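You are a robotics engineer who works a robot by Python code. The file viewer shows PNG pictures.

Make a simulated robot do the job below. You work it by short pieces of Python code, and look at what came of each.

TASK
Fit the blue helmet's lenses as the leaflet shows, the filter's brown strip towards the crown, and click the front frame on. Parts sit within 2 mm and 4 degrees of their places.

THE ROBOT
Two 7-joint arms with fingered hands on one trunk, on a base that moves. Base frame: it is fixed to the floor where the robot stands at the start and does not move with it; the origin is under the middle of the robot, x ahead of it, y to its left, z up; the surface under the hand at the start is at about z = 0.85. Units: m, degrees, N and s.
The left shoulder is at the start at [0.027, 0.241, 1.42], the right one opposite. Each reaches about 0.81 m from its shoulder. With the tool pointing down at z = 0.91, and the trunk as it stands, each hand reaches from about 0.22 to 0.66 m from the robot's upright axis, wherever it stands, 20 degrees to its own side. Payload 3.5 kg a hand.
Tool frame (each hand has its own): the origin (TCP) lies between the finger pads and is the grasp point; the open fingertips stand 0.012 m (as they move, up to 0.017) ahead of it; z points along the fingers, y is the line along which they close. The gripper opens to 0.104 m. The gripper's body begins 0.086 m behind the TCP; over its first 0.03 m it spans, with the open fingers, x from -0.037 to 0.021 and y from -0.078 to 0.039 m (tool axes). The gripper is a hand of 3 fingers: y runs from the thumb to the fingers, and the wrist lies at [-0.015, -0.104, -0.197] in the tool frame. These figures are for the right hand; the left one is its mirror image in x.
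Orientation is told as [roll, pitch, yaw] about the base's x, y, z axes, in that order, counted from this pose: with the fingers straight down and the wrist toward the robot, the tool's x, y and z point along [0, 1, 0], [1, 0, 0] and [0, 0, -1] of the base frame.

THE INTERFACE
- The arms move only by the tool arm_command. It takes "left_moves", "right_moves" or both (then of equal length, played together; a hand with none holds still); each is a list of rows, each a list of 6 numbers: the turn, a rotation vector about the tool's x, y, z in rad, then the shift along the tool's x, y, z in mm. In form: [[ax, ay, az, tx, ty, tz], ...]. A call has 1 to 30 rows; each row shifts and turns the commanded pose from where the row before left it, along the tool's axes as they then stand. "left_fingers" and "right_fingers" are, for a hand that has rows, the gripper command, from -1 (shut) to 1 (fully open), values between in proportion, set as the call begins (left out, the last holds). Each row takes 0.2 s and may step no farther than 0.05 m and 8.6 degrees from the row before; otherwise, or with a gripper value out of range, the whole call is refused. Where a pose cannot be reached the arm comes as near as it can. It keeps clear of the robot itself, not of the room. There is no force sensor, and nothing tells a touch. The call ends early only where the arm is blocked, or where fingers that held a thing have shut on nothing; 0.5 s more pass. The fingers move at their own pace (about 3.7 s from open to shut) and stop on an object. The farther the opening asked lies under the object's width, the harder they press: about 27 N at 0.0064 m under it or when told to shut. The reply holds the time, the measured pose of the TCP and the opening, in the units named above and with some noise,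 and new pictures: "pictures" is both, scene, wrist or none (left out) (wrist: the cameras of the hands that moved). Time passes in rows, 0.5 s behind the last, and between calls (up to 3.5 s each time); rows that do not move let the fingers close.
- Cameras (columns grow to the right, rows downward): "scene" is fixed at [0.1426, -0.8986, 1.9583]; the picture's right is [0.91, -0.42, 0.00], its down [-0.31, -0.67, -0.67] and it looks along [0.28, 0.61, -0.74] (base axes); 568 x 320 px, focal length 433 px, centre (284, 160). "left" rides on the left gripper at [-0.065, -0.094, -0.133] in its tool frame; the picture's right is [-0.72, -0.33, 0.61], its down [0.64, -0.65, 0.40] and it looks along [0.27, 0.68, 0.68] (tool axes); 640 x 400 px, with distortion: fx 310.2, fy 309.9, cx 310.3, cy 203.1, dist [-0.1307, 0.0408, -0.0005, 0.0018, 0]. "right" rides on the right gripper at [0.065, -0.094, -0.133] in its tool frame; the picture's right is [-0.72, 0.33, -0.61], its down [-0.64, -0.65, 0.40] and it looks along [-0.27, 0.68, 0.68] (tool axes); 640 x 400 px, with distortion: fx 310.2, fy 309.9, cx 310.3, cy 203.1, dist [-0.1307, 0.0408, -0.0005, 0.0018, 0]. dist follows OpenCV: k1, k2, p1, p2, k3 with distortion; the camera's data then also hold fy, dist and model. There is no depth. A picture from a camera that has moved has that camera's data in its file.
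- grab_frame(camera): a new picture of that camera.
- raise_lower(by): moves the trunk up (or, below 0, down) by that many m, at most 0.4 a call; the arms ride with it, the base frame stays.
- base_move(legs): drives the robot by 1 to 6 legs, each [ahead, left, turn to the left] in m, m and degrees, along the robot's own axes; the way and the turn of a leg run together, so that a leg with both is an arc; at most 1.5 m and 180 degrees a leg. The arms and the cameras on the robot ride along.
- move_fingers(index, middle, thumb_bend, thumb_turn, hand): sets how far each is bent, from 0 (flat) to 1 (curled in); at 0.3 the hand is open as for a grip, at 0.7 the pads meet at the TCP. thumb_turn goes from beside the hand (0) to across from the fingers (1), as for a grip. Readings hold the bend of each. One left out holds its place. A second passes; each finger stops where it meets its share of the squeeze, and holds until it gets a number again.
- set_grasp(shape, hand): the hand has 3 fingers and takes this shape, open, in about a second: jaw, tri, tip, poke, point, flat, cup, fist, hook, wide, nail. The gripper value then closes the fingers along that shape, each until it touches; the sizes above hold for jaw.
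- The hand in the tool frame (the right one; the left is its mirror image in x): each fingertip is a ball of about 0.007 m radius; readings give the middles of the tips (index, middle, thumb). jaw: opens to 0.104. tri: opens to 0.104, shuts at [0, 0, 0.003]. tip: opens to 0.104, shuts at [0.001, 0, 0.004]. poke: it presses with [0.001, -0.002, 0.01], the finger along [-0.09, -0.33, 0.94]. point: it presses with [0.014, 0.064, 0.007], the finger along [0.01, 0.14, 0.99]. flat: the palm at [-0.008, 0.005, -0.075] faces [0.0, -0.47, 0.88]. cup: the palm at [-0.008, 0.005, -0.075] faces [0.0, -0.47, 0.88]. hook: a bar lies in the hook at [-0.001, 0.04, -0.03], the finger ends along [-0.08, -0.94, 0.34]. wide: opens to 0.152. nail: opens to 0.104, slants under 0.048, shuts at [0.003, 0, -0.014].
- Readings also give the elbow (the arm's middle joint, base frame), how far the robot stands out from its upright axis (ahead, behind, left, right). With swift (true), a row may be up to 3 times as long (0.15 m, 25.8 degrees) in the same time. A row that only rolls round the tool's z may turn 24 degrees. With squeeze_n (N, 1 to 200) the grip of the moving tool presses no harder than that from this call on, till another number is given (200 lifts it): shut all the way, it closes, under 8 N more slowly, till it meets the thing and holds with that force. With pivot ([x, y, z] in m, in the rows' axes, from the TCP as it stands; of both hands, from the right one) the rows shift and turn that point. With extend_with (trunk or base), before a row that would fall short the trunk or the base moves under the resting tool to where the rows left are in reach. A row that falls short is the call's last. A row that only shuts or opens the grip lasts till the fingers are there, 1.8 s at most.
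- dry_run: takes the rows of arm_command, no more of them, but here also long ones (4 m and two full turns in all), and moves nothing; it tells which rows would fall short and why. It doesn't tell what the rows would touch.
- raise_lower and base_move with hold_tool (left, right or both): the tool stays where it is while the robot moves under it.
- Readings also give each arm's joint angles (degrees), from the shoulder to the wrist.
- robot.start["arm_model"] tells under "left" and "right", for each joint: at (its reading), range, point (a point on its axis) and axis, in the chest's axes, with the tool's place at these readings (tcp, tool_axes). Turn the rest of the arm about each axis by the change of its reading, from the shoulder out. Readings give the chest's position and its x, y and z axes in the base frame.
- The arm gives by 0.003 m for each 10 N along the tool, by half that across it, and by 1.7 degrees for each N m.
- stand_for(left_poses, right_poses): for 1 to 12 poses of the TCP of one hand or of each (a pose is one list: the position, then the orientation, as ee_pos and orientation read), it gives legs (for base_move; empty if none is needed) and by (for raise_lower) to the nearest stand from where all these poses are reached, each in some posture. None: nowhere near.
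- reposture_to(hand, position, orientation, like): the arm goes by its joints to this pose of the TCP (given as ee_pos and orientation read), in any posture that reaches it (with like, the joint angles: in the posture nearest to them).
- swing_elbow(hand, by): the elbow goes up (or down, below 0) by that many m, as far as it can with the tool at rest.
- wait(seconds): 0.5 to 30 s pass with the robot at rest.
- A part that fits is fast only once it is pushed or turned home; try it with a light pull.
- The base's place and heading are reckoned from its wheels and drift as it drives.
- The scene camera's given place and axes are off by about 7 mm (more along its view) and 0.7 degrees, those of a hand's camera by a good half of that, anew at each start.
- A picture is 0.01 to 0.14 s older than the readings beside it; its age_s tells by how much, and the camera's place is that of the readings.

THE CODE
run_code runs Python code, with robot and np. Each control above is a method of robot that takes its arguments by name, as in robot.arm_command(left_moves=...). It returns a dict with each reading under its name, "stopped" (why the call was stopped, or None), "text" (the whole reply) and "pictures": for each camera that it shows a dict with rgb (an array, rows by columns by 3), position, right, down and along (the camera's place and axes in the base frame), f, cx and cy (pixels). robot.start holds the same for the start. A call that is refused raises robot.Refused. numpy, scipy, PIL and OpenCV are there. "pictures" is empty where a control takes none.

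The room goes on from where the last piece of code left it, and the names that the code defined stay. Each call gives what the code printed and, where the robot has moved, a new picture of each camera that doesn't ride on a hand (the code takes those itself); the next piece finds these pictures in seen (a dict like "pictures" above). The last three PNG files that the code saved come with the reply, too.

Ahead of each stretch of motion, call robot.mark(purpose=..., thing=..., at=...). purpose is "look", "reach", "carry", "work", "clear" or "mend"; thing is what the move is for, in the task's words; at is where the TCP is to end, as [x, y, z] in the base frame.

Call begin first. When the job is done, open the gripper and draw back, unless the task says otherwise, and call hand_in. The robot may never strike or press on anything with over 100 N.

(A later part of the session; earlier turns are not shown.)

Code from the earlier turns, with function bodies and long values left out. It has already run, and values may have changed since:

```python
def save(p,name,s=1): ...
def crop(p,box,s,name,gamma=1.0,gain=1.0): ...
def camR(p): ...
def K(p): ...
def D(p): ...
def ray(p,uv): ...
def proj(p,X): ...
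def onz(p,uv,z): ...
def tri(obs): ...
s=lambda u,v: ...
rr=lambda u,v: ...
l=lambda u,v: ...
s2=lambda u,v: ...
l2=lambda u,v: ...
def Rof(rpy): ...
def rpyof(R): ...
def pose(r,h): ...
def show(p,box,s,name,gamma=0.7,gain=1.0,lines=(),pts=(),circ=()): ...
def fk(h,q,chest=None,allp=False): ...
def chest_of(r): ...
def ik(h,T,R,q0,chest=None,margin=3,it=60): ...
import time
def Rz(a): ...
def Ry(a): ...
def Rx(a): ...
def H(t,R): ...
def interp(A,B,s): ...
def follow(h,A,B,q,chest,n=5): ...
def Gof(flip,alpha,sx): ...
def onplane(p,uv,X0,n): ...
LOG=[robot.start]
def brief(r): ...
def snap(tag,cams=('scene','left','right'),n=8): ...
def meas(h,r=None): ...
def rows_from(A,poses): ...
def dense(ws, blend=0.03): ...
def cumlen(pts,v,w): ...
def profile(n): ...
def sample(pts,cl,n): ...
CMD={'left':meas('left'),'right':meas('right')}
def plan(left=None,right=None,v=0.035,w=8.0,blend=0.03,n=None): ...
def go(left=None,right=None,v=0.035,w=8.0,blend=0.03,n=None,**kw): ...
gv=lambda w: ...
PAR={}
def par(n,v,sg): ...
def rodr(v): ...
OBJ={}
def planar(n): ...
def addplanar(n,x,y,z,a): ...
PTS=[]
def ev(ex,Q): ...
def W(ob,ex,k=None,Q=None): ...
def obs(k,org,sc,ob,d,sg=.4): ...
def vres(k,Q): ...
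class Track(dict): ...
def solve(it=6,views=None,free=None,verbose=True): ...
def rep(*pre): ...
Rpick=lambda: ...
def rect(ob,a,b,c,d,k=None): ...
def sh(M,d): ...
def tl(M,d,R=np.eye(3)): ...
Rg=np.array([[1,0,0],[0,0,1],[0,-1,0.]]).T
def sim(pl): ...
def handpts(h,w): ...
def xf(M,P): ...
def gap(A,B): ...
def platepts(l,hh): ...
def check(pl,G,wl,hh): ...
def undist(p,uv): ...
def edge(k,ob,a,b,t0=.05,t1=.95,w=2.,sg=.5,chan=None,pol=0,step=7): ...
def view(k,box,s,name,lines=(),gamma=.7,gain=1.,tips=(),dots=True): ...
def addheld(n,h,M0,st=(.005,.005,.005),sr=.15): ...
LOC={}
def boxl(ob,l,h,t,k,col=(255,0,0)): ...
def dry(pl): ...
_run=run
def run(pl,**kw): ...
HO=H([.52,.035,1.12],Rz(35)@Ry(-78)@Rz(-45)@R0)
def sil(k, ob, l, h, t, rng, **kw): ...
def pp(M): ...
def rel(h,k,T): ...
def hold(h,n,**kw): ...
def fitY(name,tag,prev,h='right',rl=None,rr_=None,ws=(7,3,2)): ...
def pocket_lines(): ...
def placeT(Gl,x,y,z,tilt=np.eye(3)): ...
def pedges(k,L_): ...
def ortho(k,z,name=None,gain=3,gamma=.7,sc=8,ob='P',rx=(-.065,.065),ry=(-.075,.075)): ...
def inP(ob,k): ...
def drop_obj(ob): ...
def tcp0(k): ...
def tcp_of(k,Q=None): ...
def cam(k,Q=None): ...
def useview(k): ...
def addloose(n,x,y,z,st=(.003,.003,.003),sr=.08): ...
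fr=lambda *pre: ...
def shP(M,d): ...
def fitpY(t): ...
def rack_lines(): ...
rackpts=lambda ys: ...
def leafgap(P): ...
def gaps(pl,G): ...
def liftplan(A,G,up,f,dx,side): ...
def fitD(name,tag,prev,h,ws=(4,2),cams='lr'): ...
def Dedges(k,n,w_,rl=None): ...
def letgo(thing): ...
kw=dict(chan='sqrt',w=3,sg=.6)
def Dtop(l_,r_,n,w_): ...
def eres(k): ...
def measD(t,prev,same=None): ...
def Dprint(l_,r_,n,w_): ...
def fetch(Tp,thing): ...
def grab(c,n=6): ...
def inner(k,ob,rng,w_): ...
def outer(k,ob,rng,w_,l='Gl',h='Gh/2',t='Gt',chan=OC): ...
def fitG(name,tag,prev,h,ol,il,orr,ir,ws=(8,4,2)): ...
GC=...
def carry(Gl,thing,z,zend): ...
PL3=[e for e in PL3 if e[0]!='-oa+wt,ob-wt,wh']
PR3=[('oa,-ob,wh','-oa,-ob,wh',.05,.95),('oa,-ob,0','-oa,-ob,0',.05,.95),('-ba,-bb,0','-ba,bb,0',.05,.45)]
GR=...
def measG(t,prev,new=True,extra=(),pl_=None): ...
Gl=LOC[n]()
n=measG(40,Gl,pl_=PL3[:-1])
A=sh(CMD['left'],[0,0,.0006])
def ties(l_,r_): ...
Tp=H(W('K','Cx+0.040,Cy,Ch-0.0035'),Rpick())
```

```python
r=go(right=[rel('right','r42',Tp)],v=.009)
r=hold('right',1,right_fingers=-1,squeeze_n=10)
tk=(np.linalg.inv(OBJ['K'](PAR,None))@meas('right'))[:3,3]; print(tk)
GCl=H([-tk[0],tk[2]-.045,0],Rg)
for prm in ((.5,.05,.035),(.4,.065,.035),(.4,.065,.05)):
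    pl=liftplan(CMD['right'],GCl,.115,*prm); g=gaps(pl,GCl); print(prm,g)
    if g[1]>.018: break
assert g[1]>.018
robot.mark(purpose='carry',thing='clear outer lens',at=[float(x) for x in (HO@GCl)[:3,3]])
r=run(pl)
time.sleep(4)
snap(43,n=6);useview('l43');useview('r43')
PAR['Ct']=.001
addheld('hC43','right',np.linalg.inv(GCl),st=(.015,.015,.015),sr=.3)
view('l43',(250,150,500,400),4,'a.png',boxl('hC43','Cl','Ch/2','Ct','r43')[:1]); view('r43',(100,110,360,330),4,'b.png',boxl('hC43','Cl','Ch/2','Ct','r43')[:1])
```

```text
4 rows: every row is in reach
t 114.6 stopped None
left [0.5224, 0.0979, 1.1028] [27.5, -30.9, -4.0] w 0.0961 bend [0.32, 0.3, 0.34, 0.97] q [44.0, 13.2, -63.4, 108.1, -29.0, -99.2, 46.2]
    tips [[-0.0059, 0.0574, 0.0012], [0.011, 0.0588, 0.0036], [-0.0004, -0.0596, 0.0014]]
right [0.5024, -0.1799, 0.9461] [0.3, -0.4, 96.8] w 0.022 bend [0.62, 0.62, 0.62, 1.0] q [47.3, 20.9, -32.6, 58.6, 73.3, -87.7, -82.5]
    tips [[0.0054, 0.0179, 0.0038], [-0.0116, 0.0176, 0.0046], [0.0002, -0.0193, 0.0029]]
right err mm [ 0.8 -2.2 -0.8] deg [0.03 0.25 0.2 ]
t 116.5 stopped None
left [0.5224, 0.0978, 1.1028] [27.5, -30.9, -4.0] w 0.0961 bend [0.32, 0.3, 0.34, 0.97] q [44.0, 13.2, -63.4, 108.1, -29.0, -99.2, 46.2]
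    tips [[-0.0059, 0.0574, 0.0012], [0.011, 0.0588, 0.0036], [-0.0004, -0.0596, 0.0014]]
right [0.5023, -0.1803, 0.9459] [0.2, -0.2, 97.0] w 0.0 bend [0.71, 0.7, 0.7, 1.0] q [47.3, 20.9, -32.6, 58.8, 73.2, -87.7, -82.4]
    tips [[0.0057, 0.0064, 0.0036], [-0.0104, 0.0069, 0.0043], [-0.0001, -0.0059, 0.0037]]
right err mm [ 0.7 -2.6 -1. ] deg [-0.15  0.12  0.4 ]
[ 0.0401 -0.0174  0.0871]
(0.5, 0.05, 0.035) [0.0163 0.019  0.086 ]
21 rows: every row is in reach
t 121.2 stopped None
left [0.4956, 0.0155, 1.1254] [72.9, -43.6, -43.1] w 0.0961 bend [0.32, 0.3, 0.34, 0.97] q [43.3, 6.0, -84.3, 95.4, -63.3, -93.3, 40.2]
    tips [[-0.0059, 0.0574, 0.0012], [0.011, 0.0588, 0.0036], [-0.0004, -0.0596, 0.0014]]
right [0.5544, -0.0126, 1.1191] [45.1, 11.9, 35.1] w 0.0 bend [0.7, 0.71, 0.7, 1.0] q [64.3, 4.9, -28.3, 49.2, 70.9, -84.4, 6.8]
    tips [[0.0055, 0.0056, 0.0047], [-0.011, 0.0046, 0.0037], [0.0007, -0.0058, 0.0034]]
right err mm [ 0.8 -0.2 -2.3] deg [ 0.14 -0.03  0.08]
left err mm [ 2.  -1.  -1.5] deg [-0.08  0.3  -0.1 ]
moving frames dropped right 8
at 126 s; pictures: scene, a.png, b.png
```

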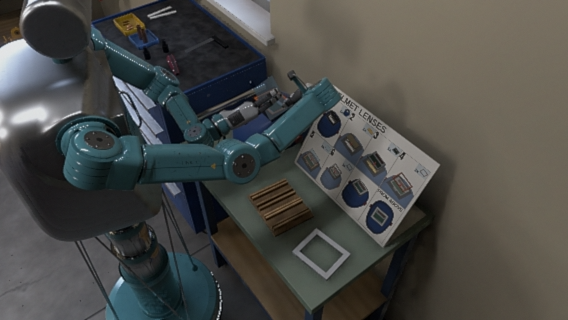

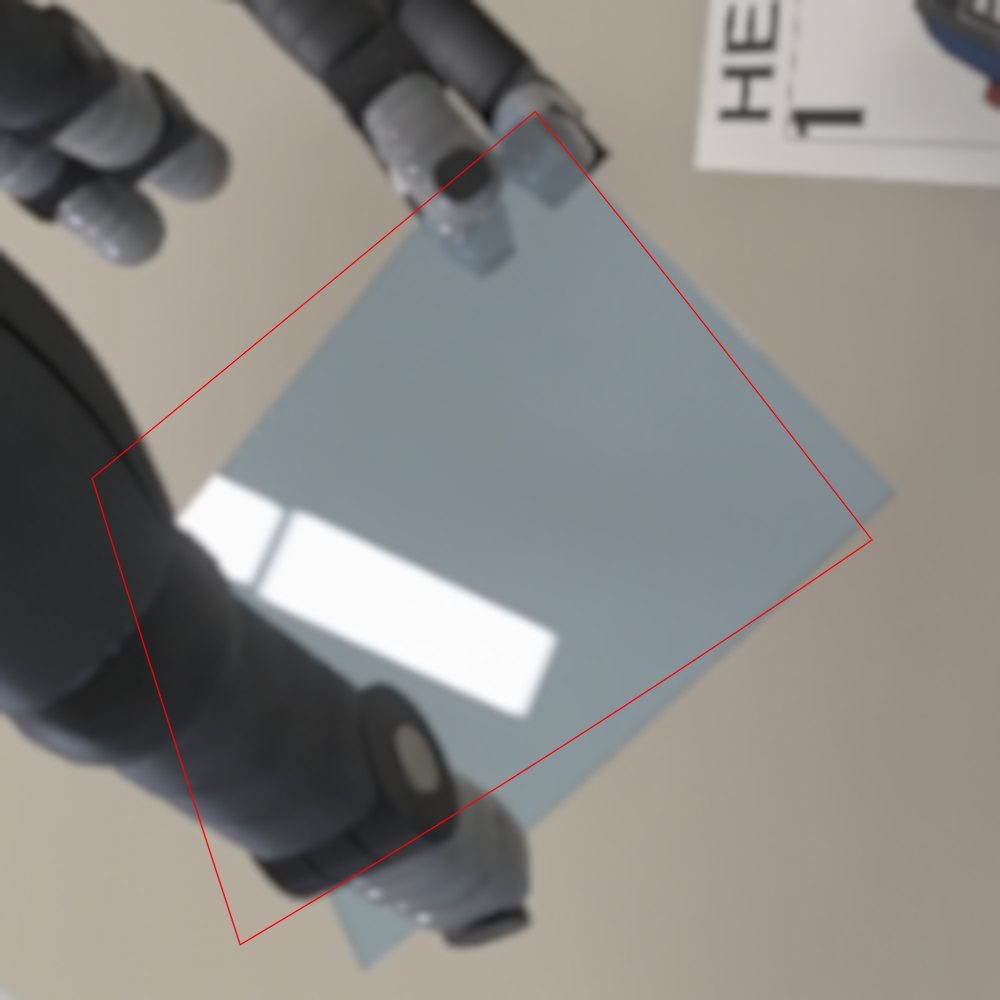

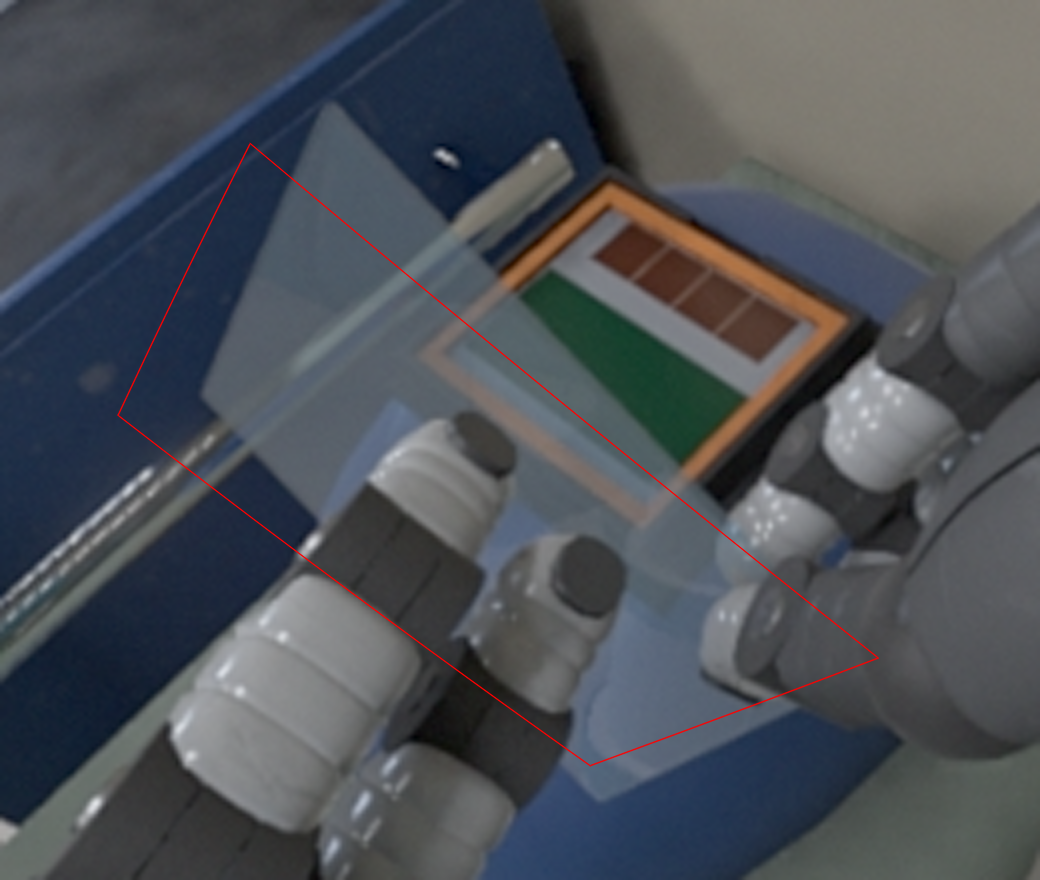

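```python
obs('l43',(250,150),4,'hC43',{'-Cl,-Ch/2,0':(897,491),'Cl,-Ch/2,0':(363,973)},1.)
obs('r43',(100,110),4,'hC43',{'Cl,Ch/2,0':(330,101),'Cl,-Ch/2,-Ct':(201,395),'-Cl,-Ch/2,-Ct':(598,803)},1.)
solve(8,views=['l43','r43'],free=fr('hC43','v_'))
CC=(-1,.2,.8)
def fitC(name,tag,prev,h,ol,orr,ws=(6,3,2)):
    addheld(name,h,prev,st=(.01,.01,.01),sr=.3); l_,r_=f'l{tag}',f'r{tag}'; ks=[l_]+([r_] if orr else [])
    for w_ in ws:
        outer(l_,name,ol,w_,'Cl','Ch/2','Ct',CC)
        if orr: outer(r_,name,orr,w_,'Cl','Ch/2','Ct',(.4,.6,0))
        solve(6,views=ks,free=fr(name+'_','v_'),verbose=w_==ws[-1])
CA=({'-y':[(.03,.7),(.92,.99)],'-x':[(.05,.72)],'+y':[(.32,.78)],'+x':[(.01,.1)]},{'+y':[(.76,.98),(.4,.6)],'-y':[(.75,.88)],'+x':[(.05,.95)],'-x':[(.03,.55)]})
prev=LOC['hC43'](); PTS[:]=[x for x in PTS if x[1]!='hC43']
fitC('hC43',43,prev,'right',*CA)
print(pp(np.linalg.inv(tcp_of('l43'))@OBJ['hC43'](PAR,'r43')))
robot.grab_frame(camera='right'); time.sleep(2)
snap(44,('left','right'),4);useview('l44');useview('r44')
fitC('hC44',44,LOC['hC43'](),'right',*CA,ws=(10,5,2))
Mo=OBJ['hC44'](PAR,'r44'); X=np.linalg.inv(tcp_of('l44'))@Mo; print(pp(X))
print('right tips',[(np.linalg.inv(LOC['hC44']())@np.r_[x,1])[:3] for x in LOG[-1]['right_fingertips']])
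view('l44',(250,150,500,400),4,'a.png',boxl('hC44','Cl','Ch/2','Ct','r44')[:1]); view('r44',(100,110,360,330),4,'b.png',boxl('hC44','Cl','Ch/2','Ct','r44')[:1])
```

```text
{'l43': 0.53, 'r43': 0.39}
{'l43': 0.33, 'r43': 0.49}
[-3.8 -3.6 40.7] mm [  0.9  -11.86  -5.01] deg
{'l44': 0.2, 'r44': 0.22}
[-2.3 -1.6 41.1] mm [  0.11 -11.28  -2.9 ] deg
right tips [array([-0.0342,  0.0374,  0.0037]), array([-0.0506,  0.0376,  0.0061]), array([-0.0413,  0.0384, -0.0065])]
at 131 s; pictures: a.png, b.png
```

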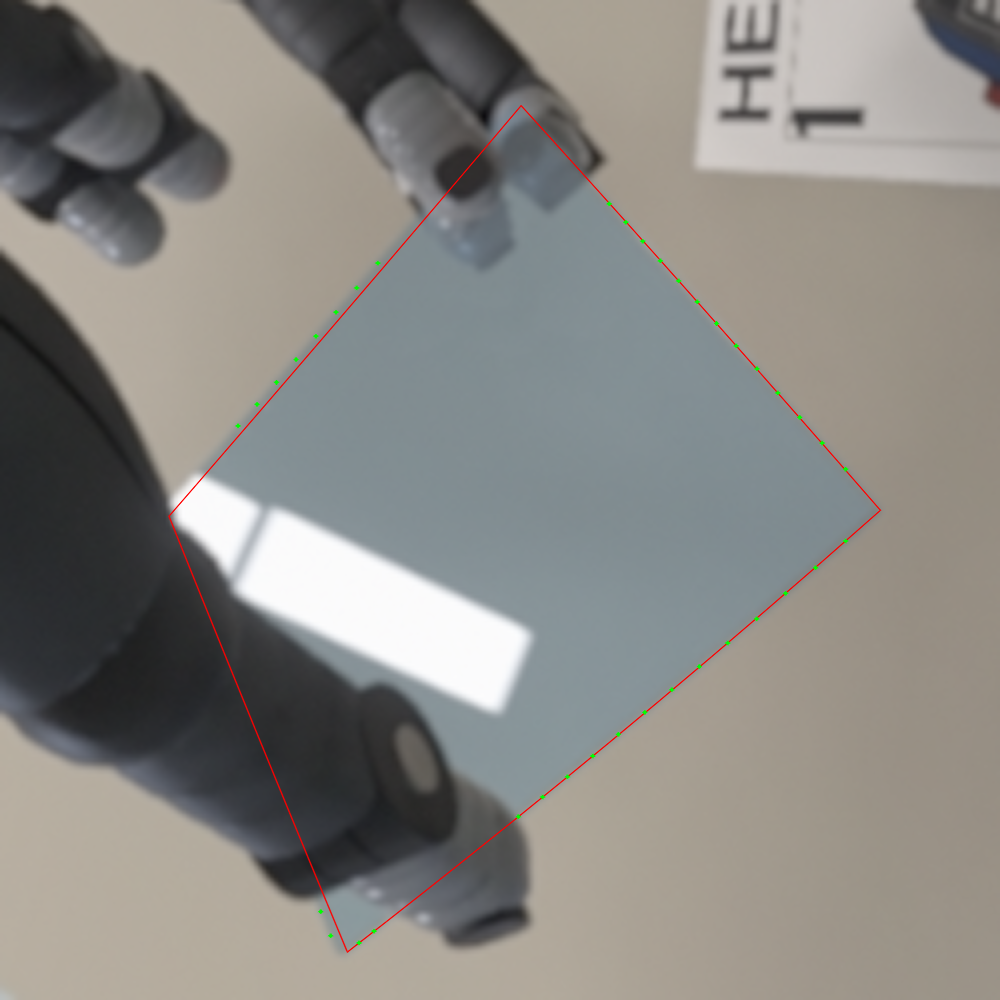

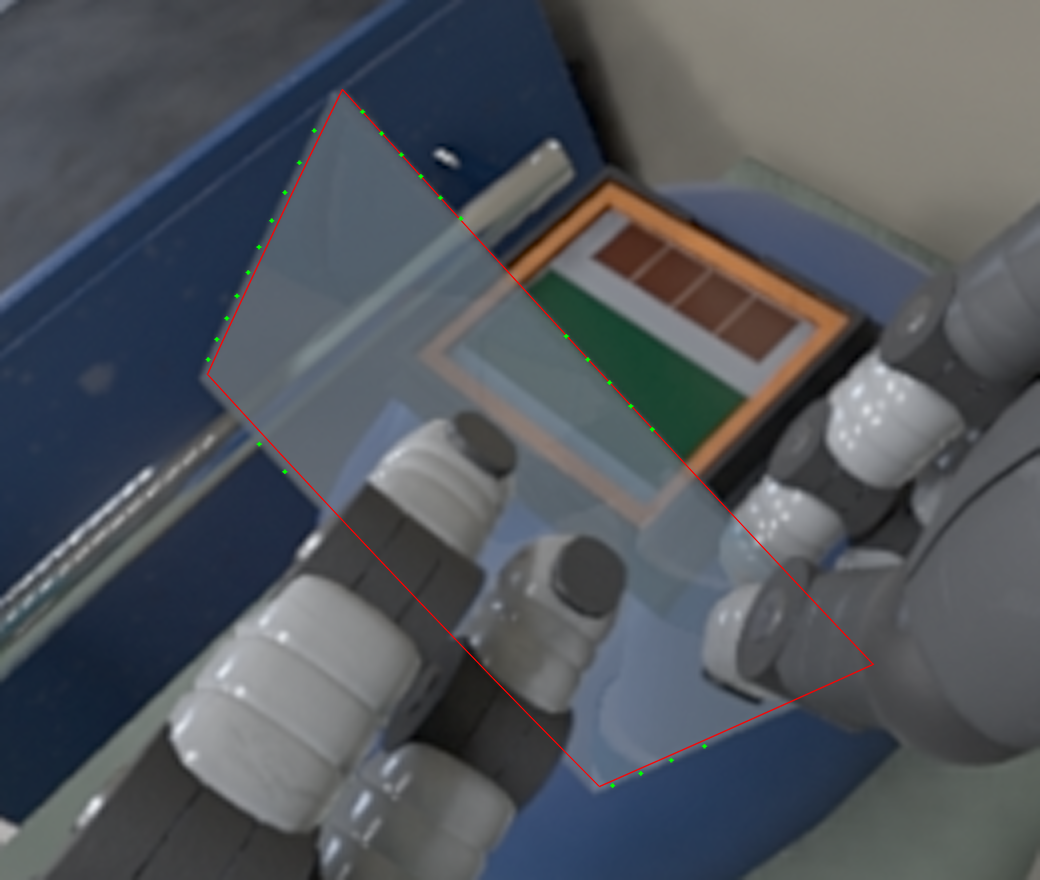

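```python
Mm=interp(OBJ['hC43'](PAR,'r43'),Mo,.5)
GRIP=H([.002,0,.0016],Rx(2.0))
T=Mm@np.linalg.inv(GRIP)
robot.mark(purpose='reach',thing='clear outer lens',at=[float(x) for x in T[:3,3]])
r=go(left=[rel('left','l44',tl(T,[0,0,-.02])),rel('left','l44',T)],v=.012,w=6,blend=.004)
robot.grab_frame(camera='right'); time.sleep(2)
snap(45,('left','right'),4);useview('l45');useview('r45')
CB=({'-y':[(.03,.4),(.8,.97)],'-x':[(.05,.7)],'+y':[(.28,.36),(.66,.72)],'+x':[(.02,.28)]},{'+y':[(.85,.98)],'-y':[(.92,.99),(.02,.15)],'+x':[(.05,.95)],'-x':[(.03,.5)]})
fitC('hC45',45,interp(LOC['hC43'](),LOC['hC44'](),.5),'right',*CB,ws=(10,5,2))
Mo=OBJ['hC45'](PAR,'r45'); X=np.linalg.inv(tcp_of('l45'))@Mo; print(pp(X))
print('left tips',[(np.linalg.inv(X)@np.r_[x,1])[:3] for x in LOG[-1]['left_fingertips']])
view('l45',(220,120,490,400),4,'a.png',boxl('hC45','Cl','Ch/2','Ct','r45'),tips=['left']); view('r45',(110,110,360,330),4,'b.png',boxl('hC45','Cl','Ch/2','Ct','r45'),tips=['left'])
```

```text
6 rows: every row is in reach
t 132.5 stopped None
left [0.5274, 0.0354, 1.113] [61.3, -48.1, -42.9] w 0.0961 bend [0.32, 0.3, 0.34, 0.97] q [44.4, 14.4, -81.7, 99.4, -57.7, -83.1, 52.7]
    tips [[-0.0059, 0.0574, 0.0012], [0.011, 0.0588, 0.0036], [-0.0004, -0.0596, 0.0014]]
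right [0.5544, -0.0128, 1.1191] [45.1, 11.9, 35.1] w 0.0 bend [0.7, 0.71, 0.7, 1.0] q [64.2, 4.9, -28.3, 49.2, 70.9, -84.4, 6.8]
    tips [[0.0061, 0.0067, 0.0039], [-0.0115, 0.004, 0.003], [0.0007, -0.0058, 0.0034]]
left err mm [ 2.7 -1.2 -1. ] deg [-0.09  0.15 -0.15]
moving frames dropped left 6
{'l45': 0.2, 'r45': 0.25}
[ 1.1 -1.4  1.1] mm [ 2.09  0.76 -0.16] deg
left tips [array([-0.0071,  0.0587, -0.0022]), array([0.0097, 0.0603, 0.0004]), array([-0.0013, -0.0582,  0.0024])]
at 136 s; pictures: scene, a.png, b.png
```

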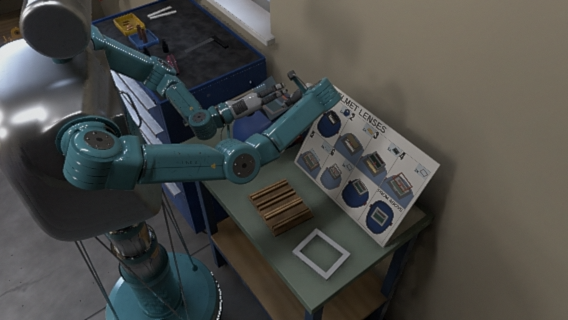

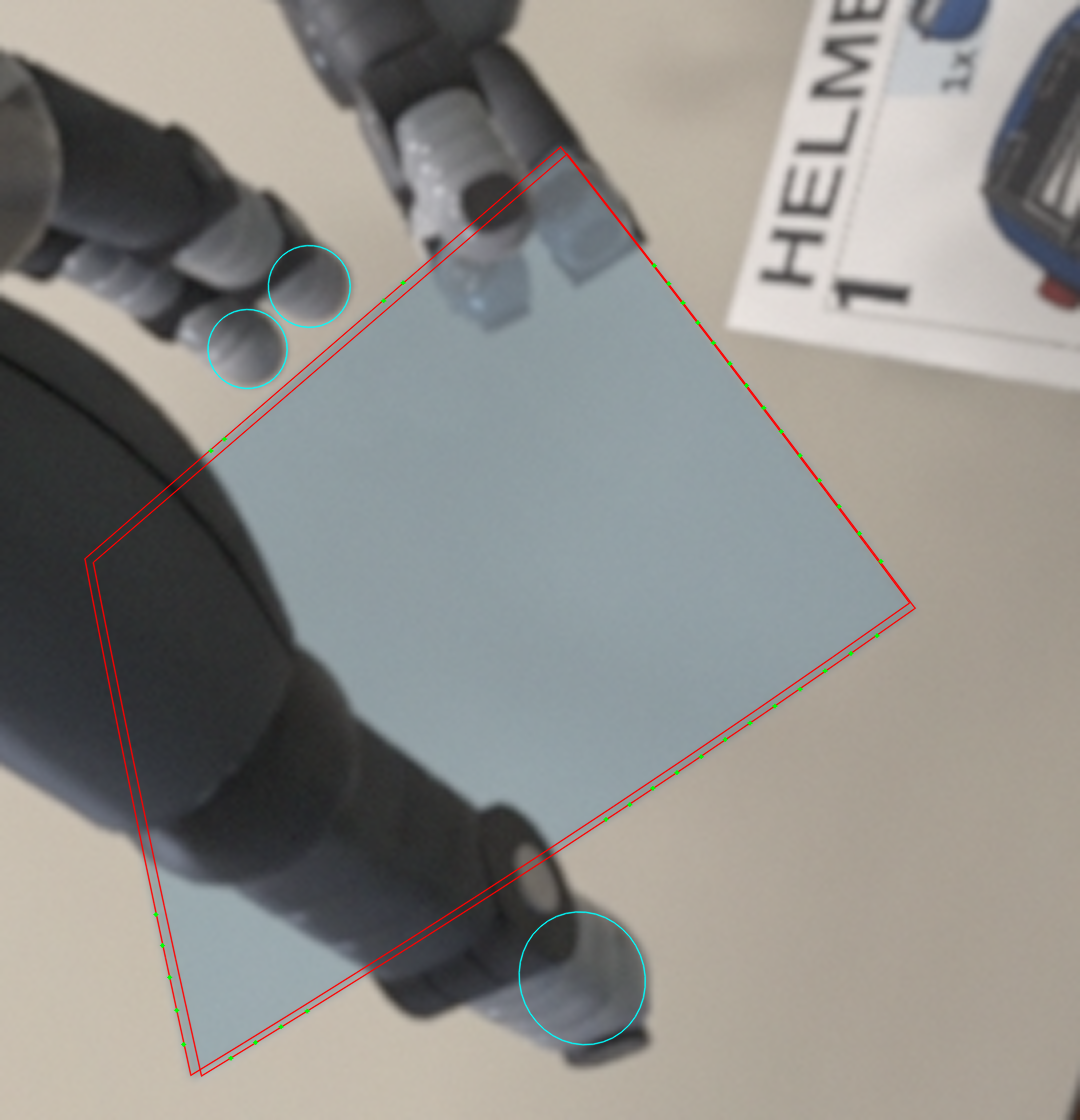

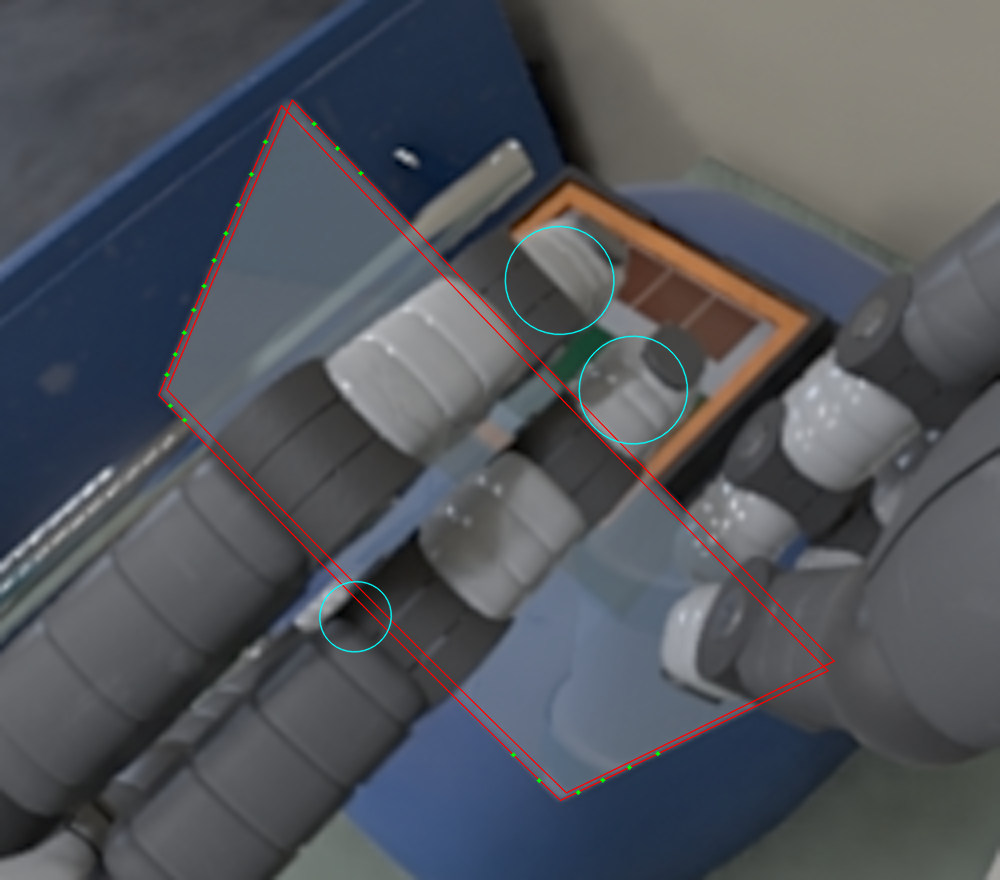

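```python
r=_run({'left':[tl(CMD['left'],[-.0005,-.001,0])]*6},left_fingers=gv(.079),squeeze_n=7)
robot.grab_frame(camera='right'); time.sleep(2)
snap(46,('left','right'),4);useview('l46');useview('r46')
fitC('hC46',46,LOC['hC45'](),'right',*CB,ws=(10,5,2))
Mo=OBJ['hC46'](PAR,'r46'); X=np.linalg.inv(tcp_of('l46'))@Mo; print(pp(X))
print('left tips',[(np.linalg.inv(X)@np.r_[x,1])[:3] for x in LOG[-1]['left_fingertips']])
view('l46',(220,120,490,400),4,'a.png',boxl('hC46','Cl','Ch/2','Ct','r46'),tips=['left']); view('r46',(110,110,360,330),4,'b.png',boxl('hC46','Cl','Ch/2','Ct','r46'),tips=['left'])
```

```text
t 139.0 stopped None
left [0.5252, 0.0353, 1.1123] [61.4, -48.2, -43.0] w 0.0884 bend [0.37, 0.37, 0.35, 0.98] q [44.2, 14.5, -81.7, 99.5, -57.8, -83.1, 52.8]
    tips [[-0.0063, 0.0503, 0.0038], [0.0114, 0.0501, 0.0043], [0.0007, -0.0509, 0.0045]]
right [0.5545, -0.0128, 1.1192] [45.1, 11.9, 35.1] w 0.0 bend [0.7, 0.71, 0.7, 1.0] q [64.3, 4.9, -28.2, 49.2, 70.9, -84.4, 6.8]
    tips [[0.0059, 0.0062, 0.0032], [-0.0115, 0.004, 0.003], [0.0008, -0.0069, 0.0035]]
left err mm [ 0.9 -1.4 -0.6] deg [-0.11  0.03 -0.17]
{'l46': 0.16, 'r46': 0.29}
[1.5 0.4 0.6] mm [1.57 1.8  0.26] deg
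left tips [array([-0.0076,  0.05  ,  0.0016]), array([0.01  , 0.0498, 0.0027]), array([-0.0012, -0.0512,  0.0053])]
at 139 s; pictures: scene, a.png, b.png
```

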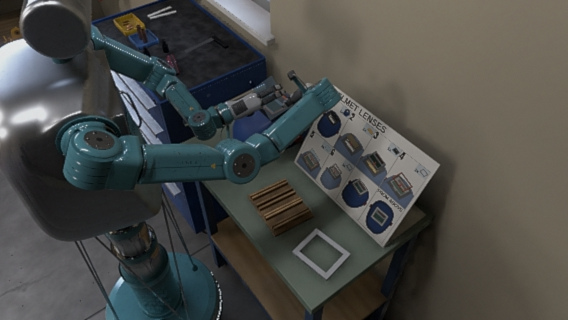

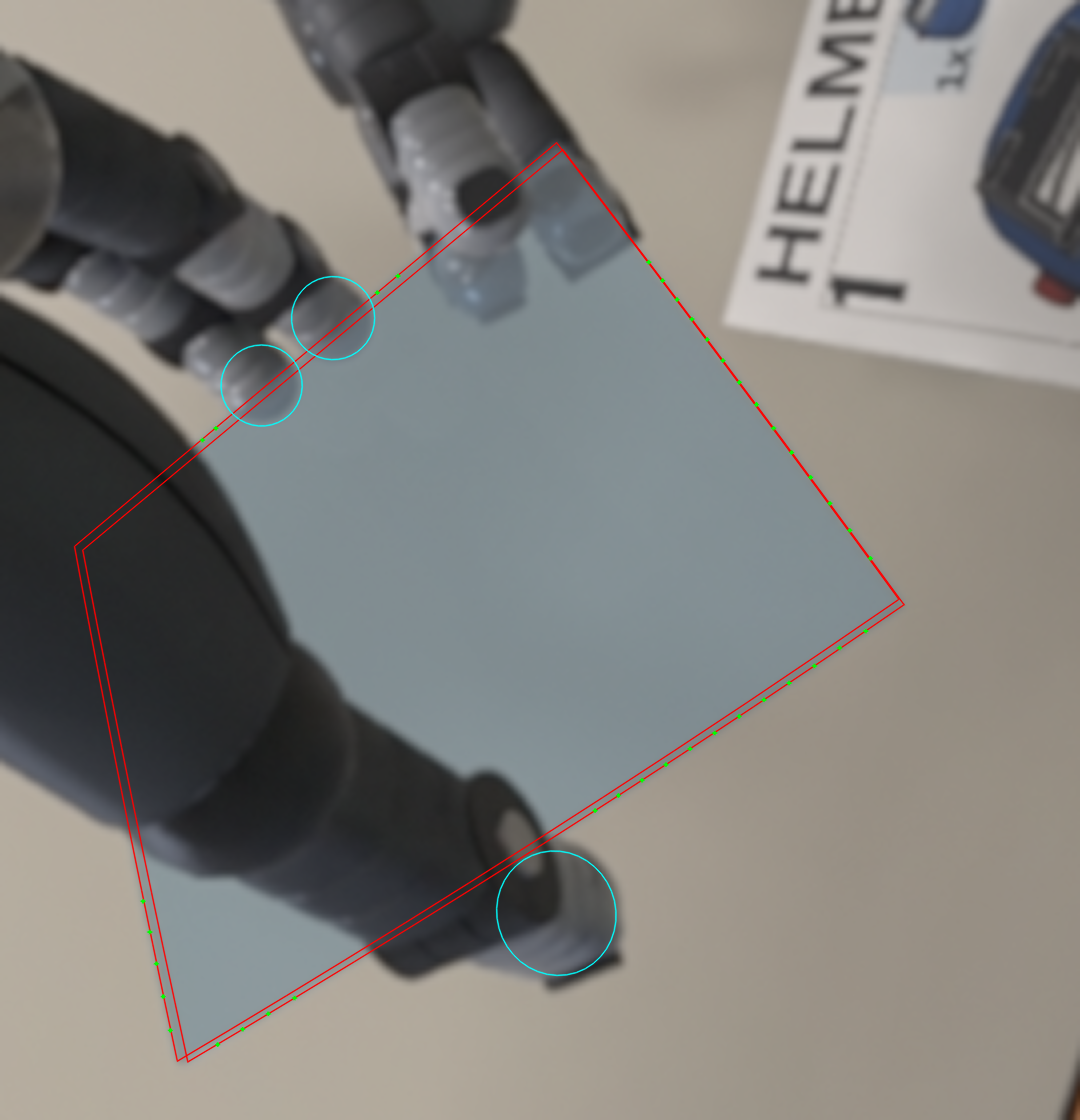

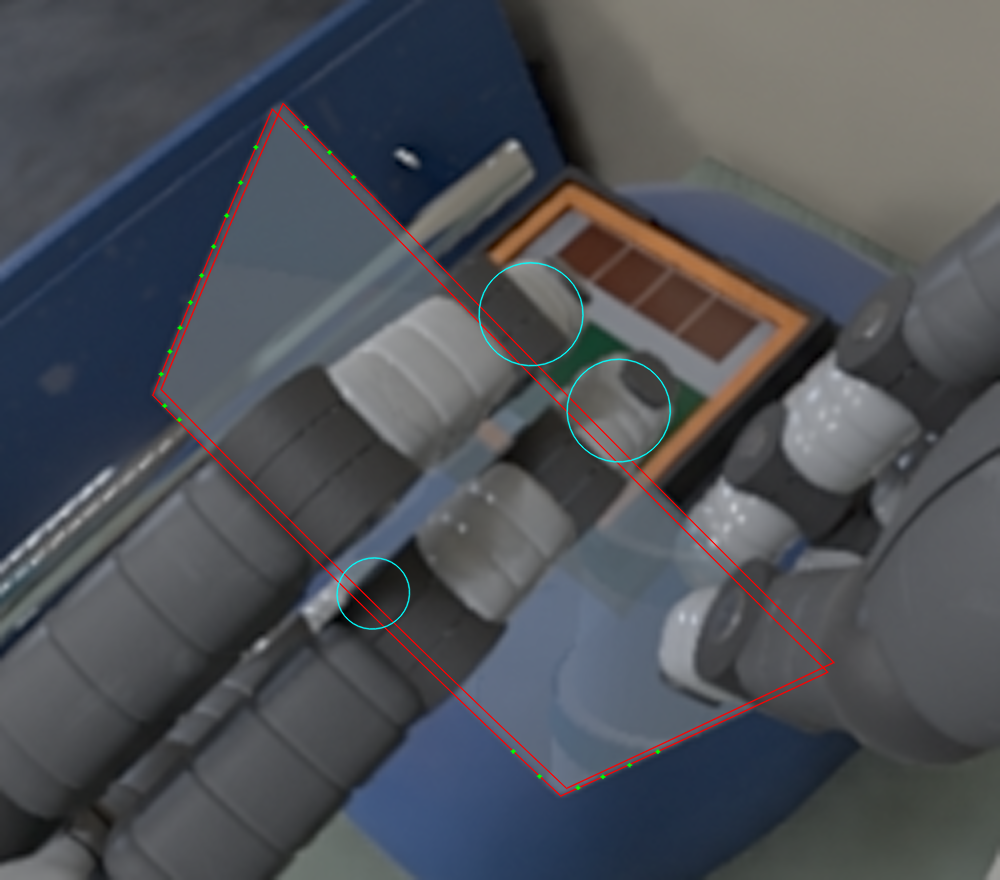

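```python
r=letgo('clear outer lens')
snap(47,('left',),4);useview('l47')
CL={'-y':[(.03,.4),(.8,.97)],'-x':[(.05,.9)],'+y':[(.2,.36),(.66,.72)],'+x':[(.02,.28)]}
fitC('gC47',47,X,'left',CL,None,ws=(7,4,2)); Gl=LOC['gC47'](); print(pp(Gl))
assert abs(r['left_grip_width']-.087)<.005 and np.linalg.norm(Gl[:3,3]-X[:3,3])<.005
r=carry(Gl,'clear outer lens',.030,.0135)
snap(48);useview('l48');useview('r48')
view('l48',(200,110,510,400),4,'a.png',gamma=.55); view('r48',(170,100,360,290),6,'b.png',gamma=.55);view('l48',(200,110,510,400),4,'c.png',boxl('gC47','Cl','Ch/2','Ct','r48'),gamma=.55)
```

```text
7 rows: every row is in reach
t 141.9 stopped None
left [0.5253, 0.0353, 1.1123] [61.5, -48.1, -42.9] w 0.0871 bend [0.37, 0.37, 0.37, 0.98] q [44.2, 14.5, -81.7, 99.5, -57.8, -83.1, 52.8]
    tips [[-0.0063, 0.0503, 0.0038], [0.0114, 0.0501, 0.0043], [0.0001, -0.0514, 0.0031]]
right [0.571, -0.0327, 1.1338] [45.1, 11.9, 35.2] w 0.0213 bend [0.61, 0.62, 0.62, 1.0] q [69.4, 4.8, -27.2, 40.6, 72.0, -85.6, 2.1]
    tips [[0.0059, 0.0178, 0.0041], [-0.0106, 0.018, 0.0032], [-0.0001, -0.0191, 0.0032]]
right err mm [ 0.4 -1.1 -1.5] deg [ 0.14 -0.03  0.18]
{'l47': 0.18}
[ 1.6  0.2 -0. ] mm [1.95 5.38 0.47] deg
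0.014147007524285174
16 rows: every row is in reach
t 145.5 stopped None
left [0.5866, 0.1586, 1.0033] [-5.3, -2.0, 12.9] w 0.0895 bend [0.37, 0.37, 0.35, 0.98] q [42.1, 16.5, -36.6, 85.7, 10.4, -78.6, 48.3]
    tips [[-0.0063, 0.0503, 0.0038], [0.0114, 0.0501, 0.0043], [-0.0004, -0.0515, 0.0045]]
right [0.5708, -0.0326, 1.1336] [45.1, 11.8, 35.1] w 0.0213 bend [0.61, 0.62, 0.62, 1.0] q [69.3, 4.8, -27.2, 40.7, 71.9, -85.6, 2.2]
    tips [[0.0059, 0.0178, 0.0041], [-0.0106, 0.018, 0.0032], [-0.0001, -0.0191, 0.0032]]
left err mm [ 0.5 -1.6 -1.7] deg [ 0.1  -0.06 -0.26]
at 146 s; pictures: scene, a.png, b.png, c.png
```

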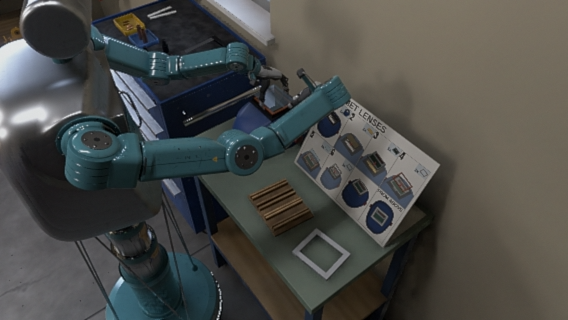

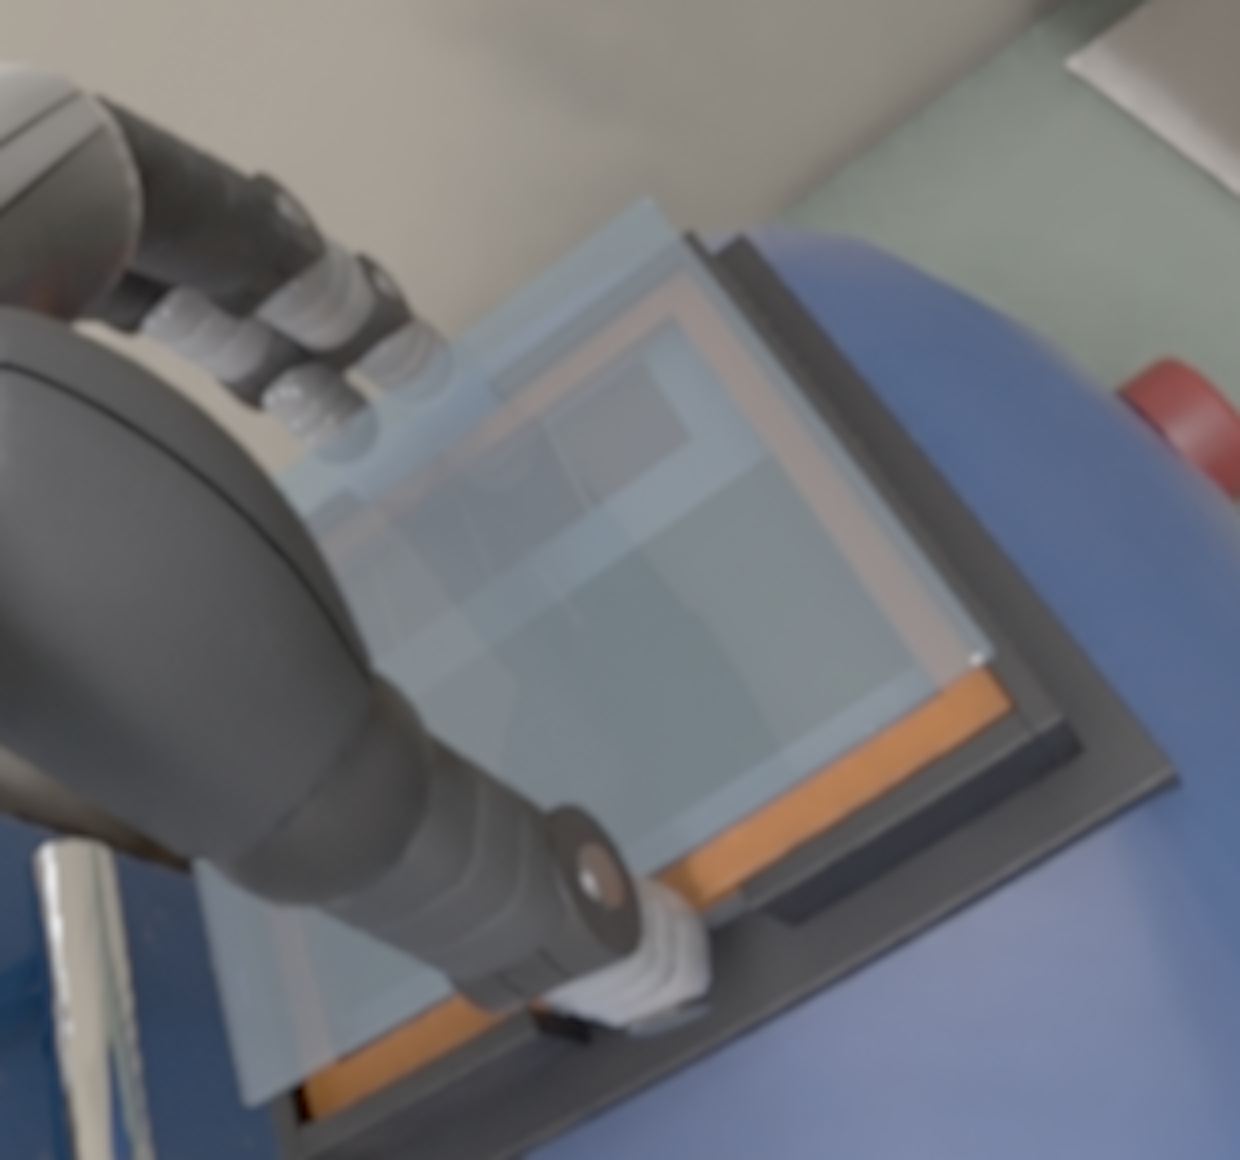

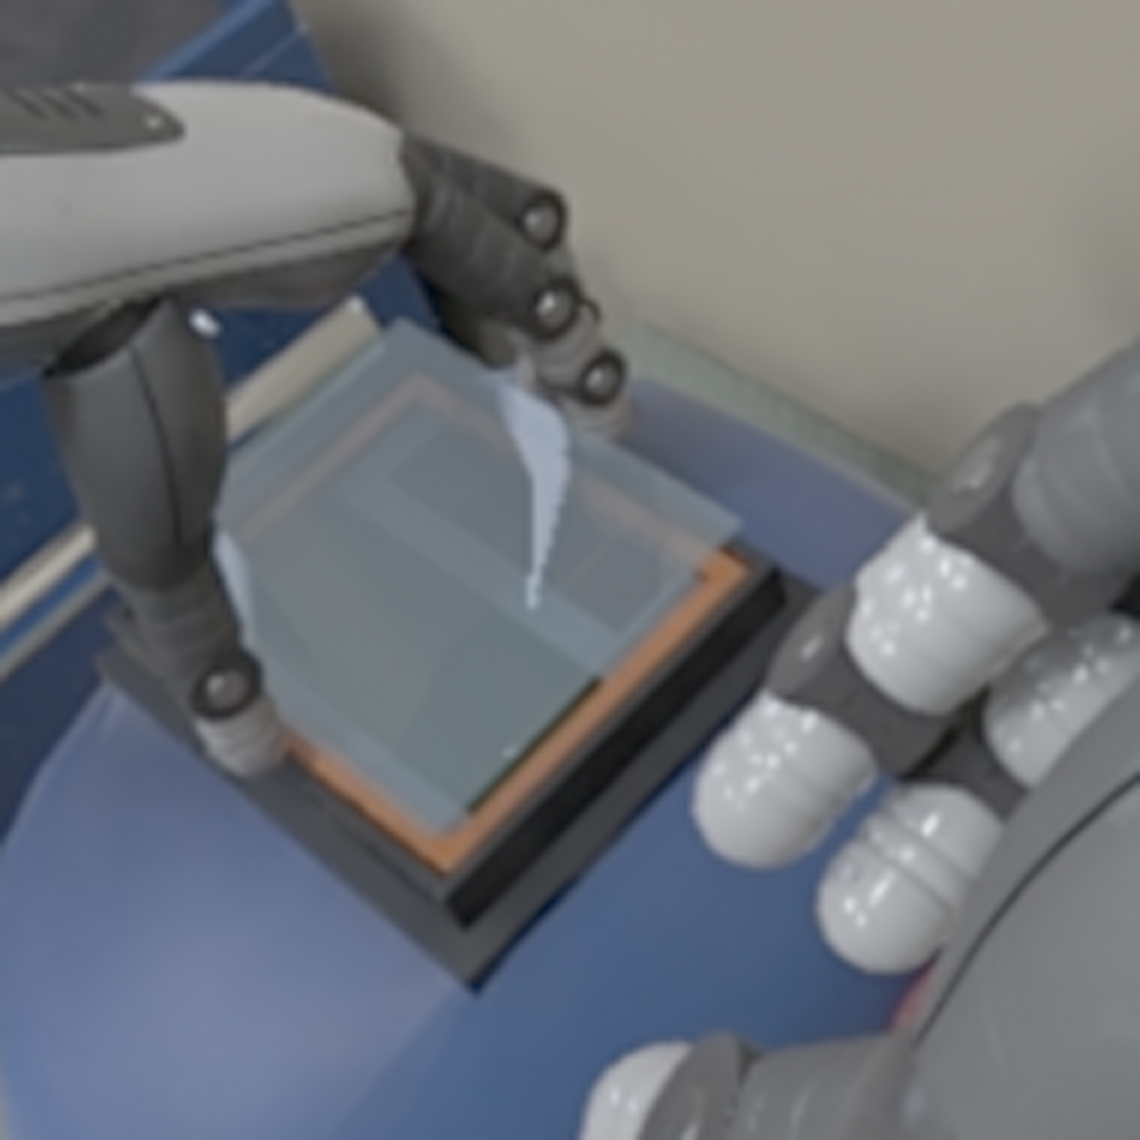

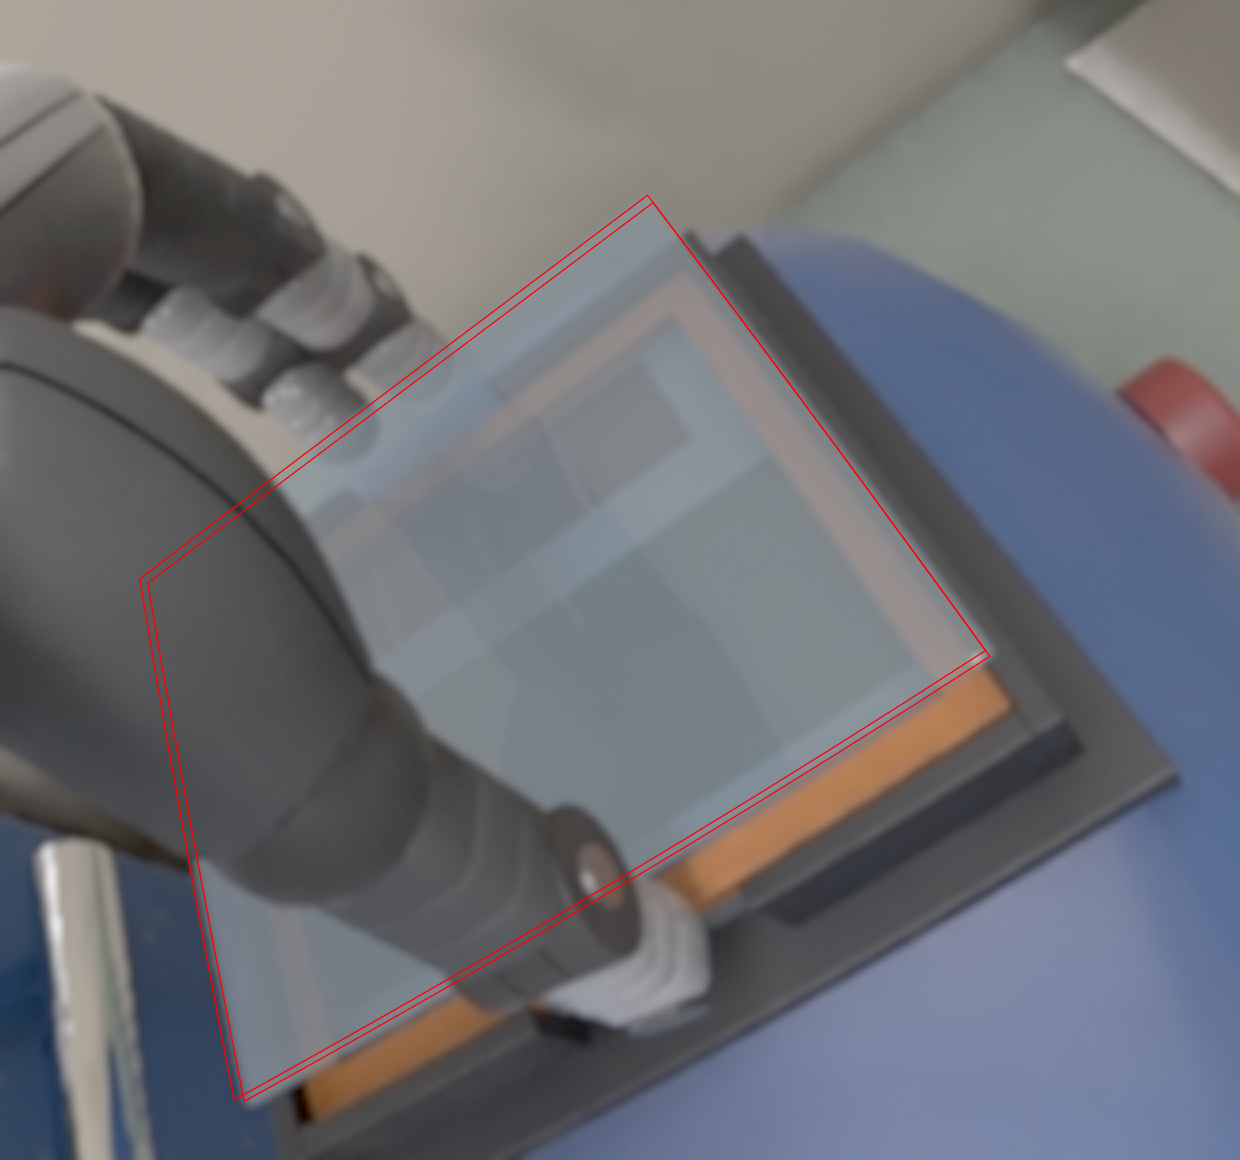

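```python
import inspect
l_,r_='l48','r48'; n='gC48'
drop_obj(n); addheld(n,'left',LOC['gC47'](),st=(.004,.004,.004),sr=.08)
for w_ in (3,2,1.5):
    kw['w']=w_; pedges(l_,PL3); pedges(r_,PR3)
    solve(4,views=[l_,r_],free=fr('v_'),verbose=True)
view(l_,(200,110,510,400),4,'a.png',gamma=.55,lines=boxl(n,'Cl','Ch/2','Ct',l_)); view(r_,(150,90,350,290),6,'b.png',gamma=.55,lines=boxl(n,'Cl','Ch/2','Ct',r_))
print(PAR['Cl'],PAR['Ch'],PAR['Ct'])
```

```text
{'l48': 0.42, 'r48': 2.07}
{'l48': 0.44, 'r48': 0.16}
{'l48': 0.44, 'r48': 0.15}
0.05482853103278392 0.08994592003416342 0.001
at 146 s; pictures: a.png, b.png
```

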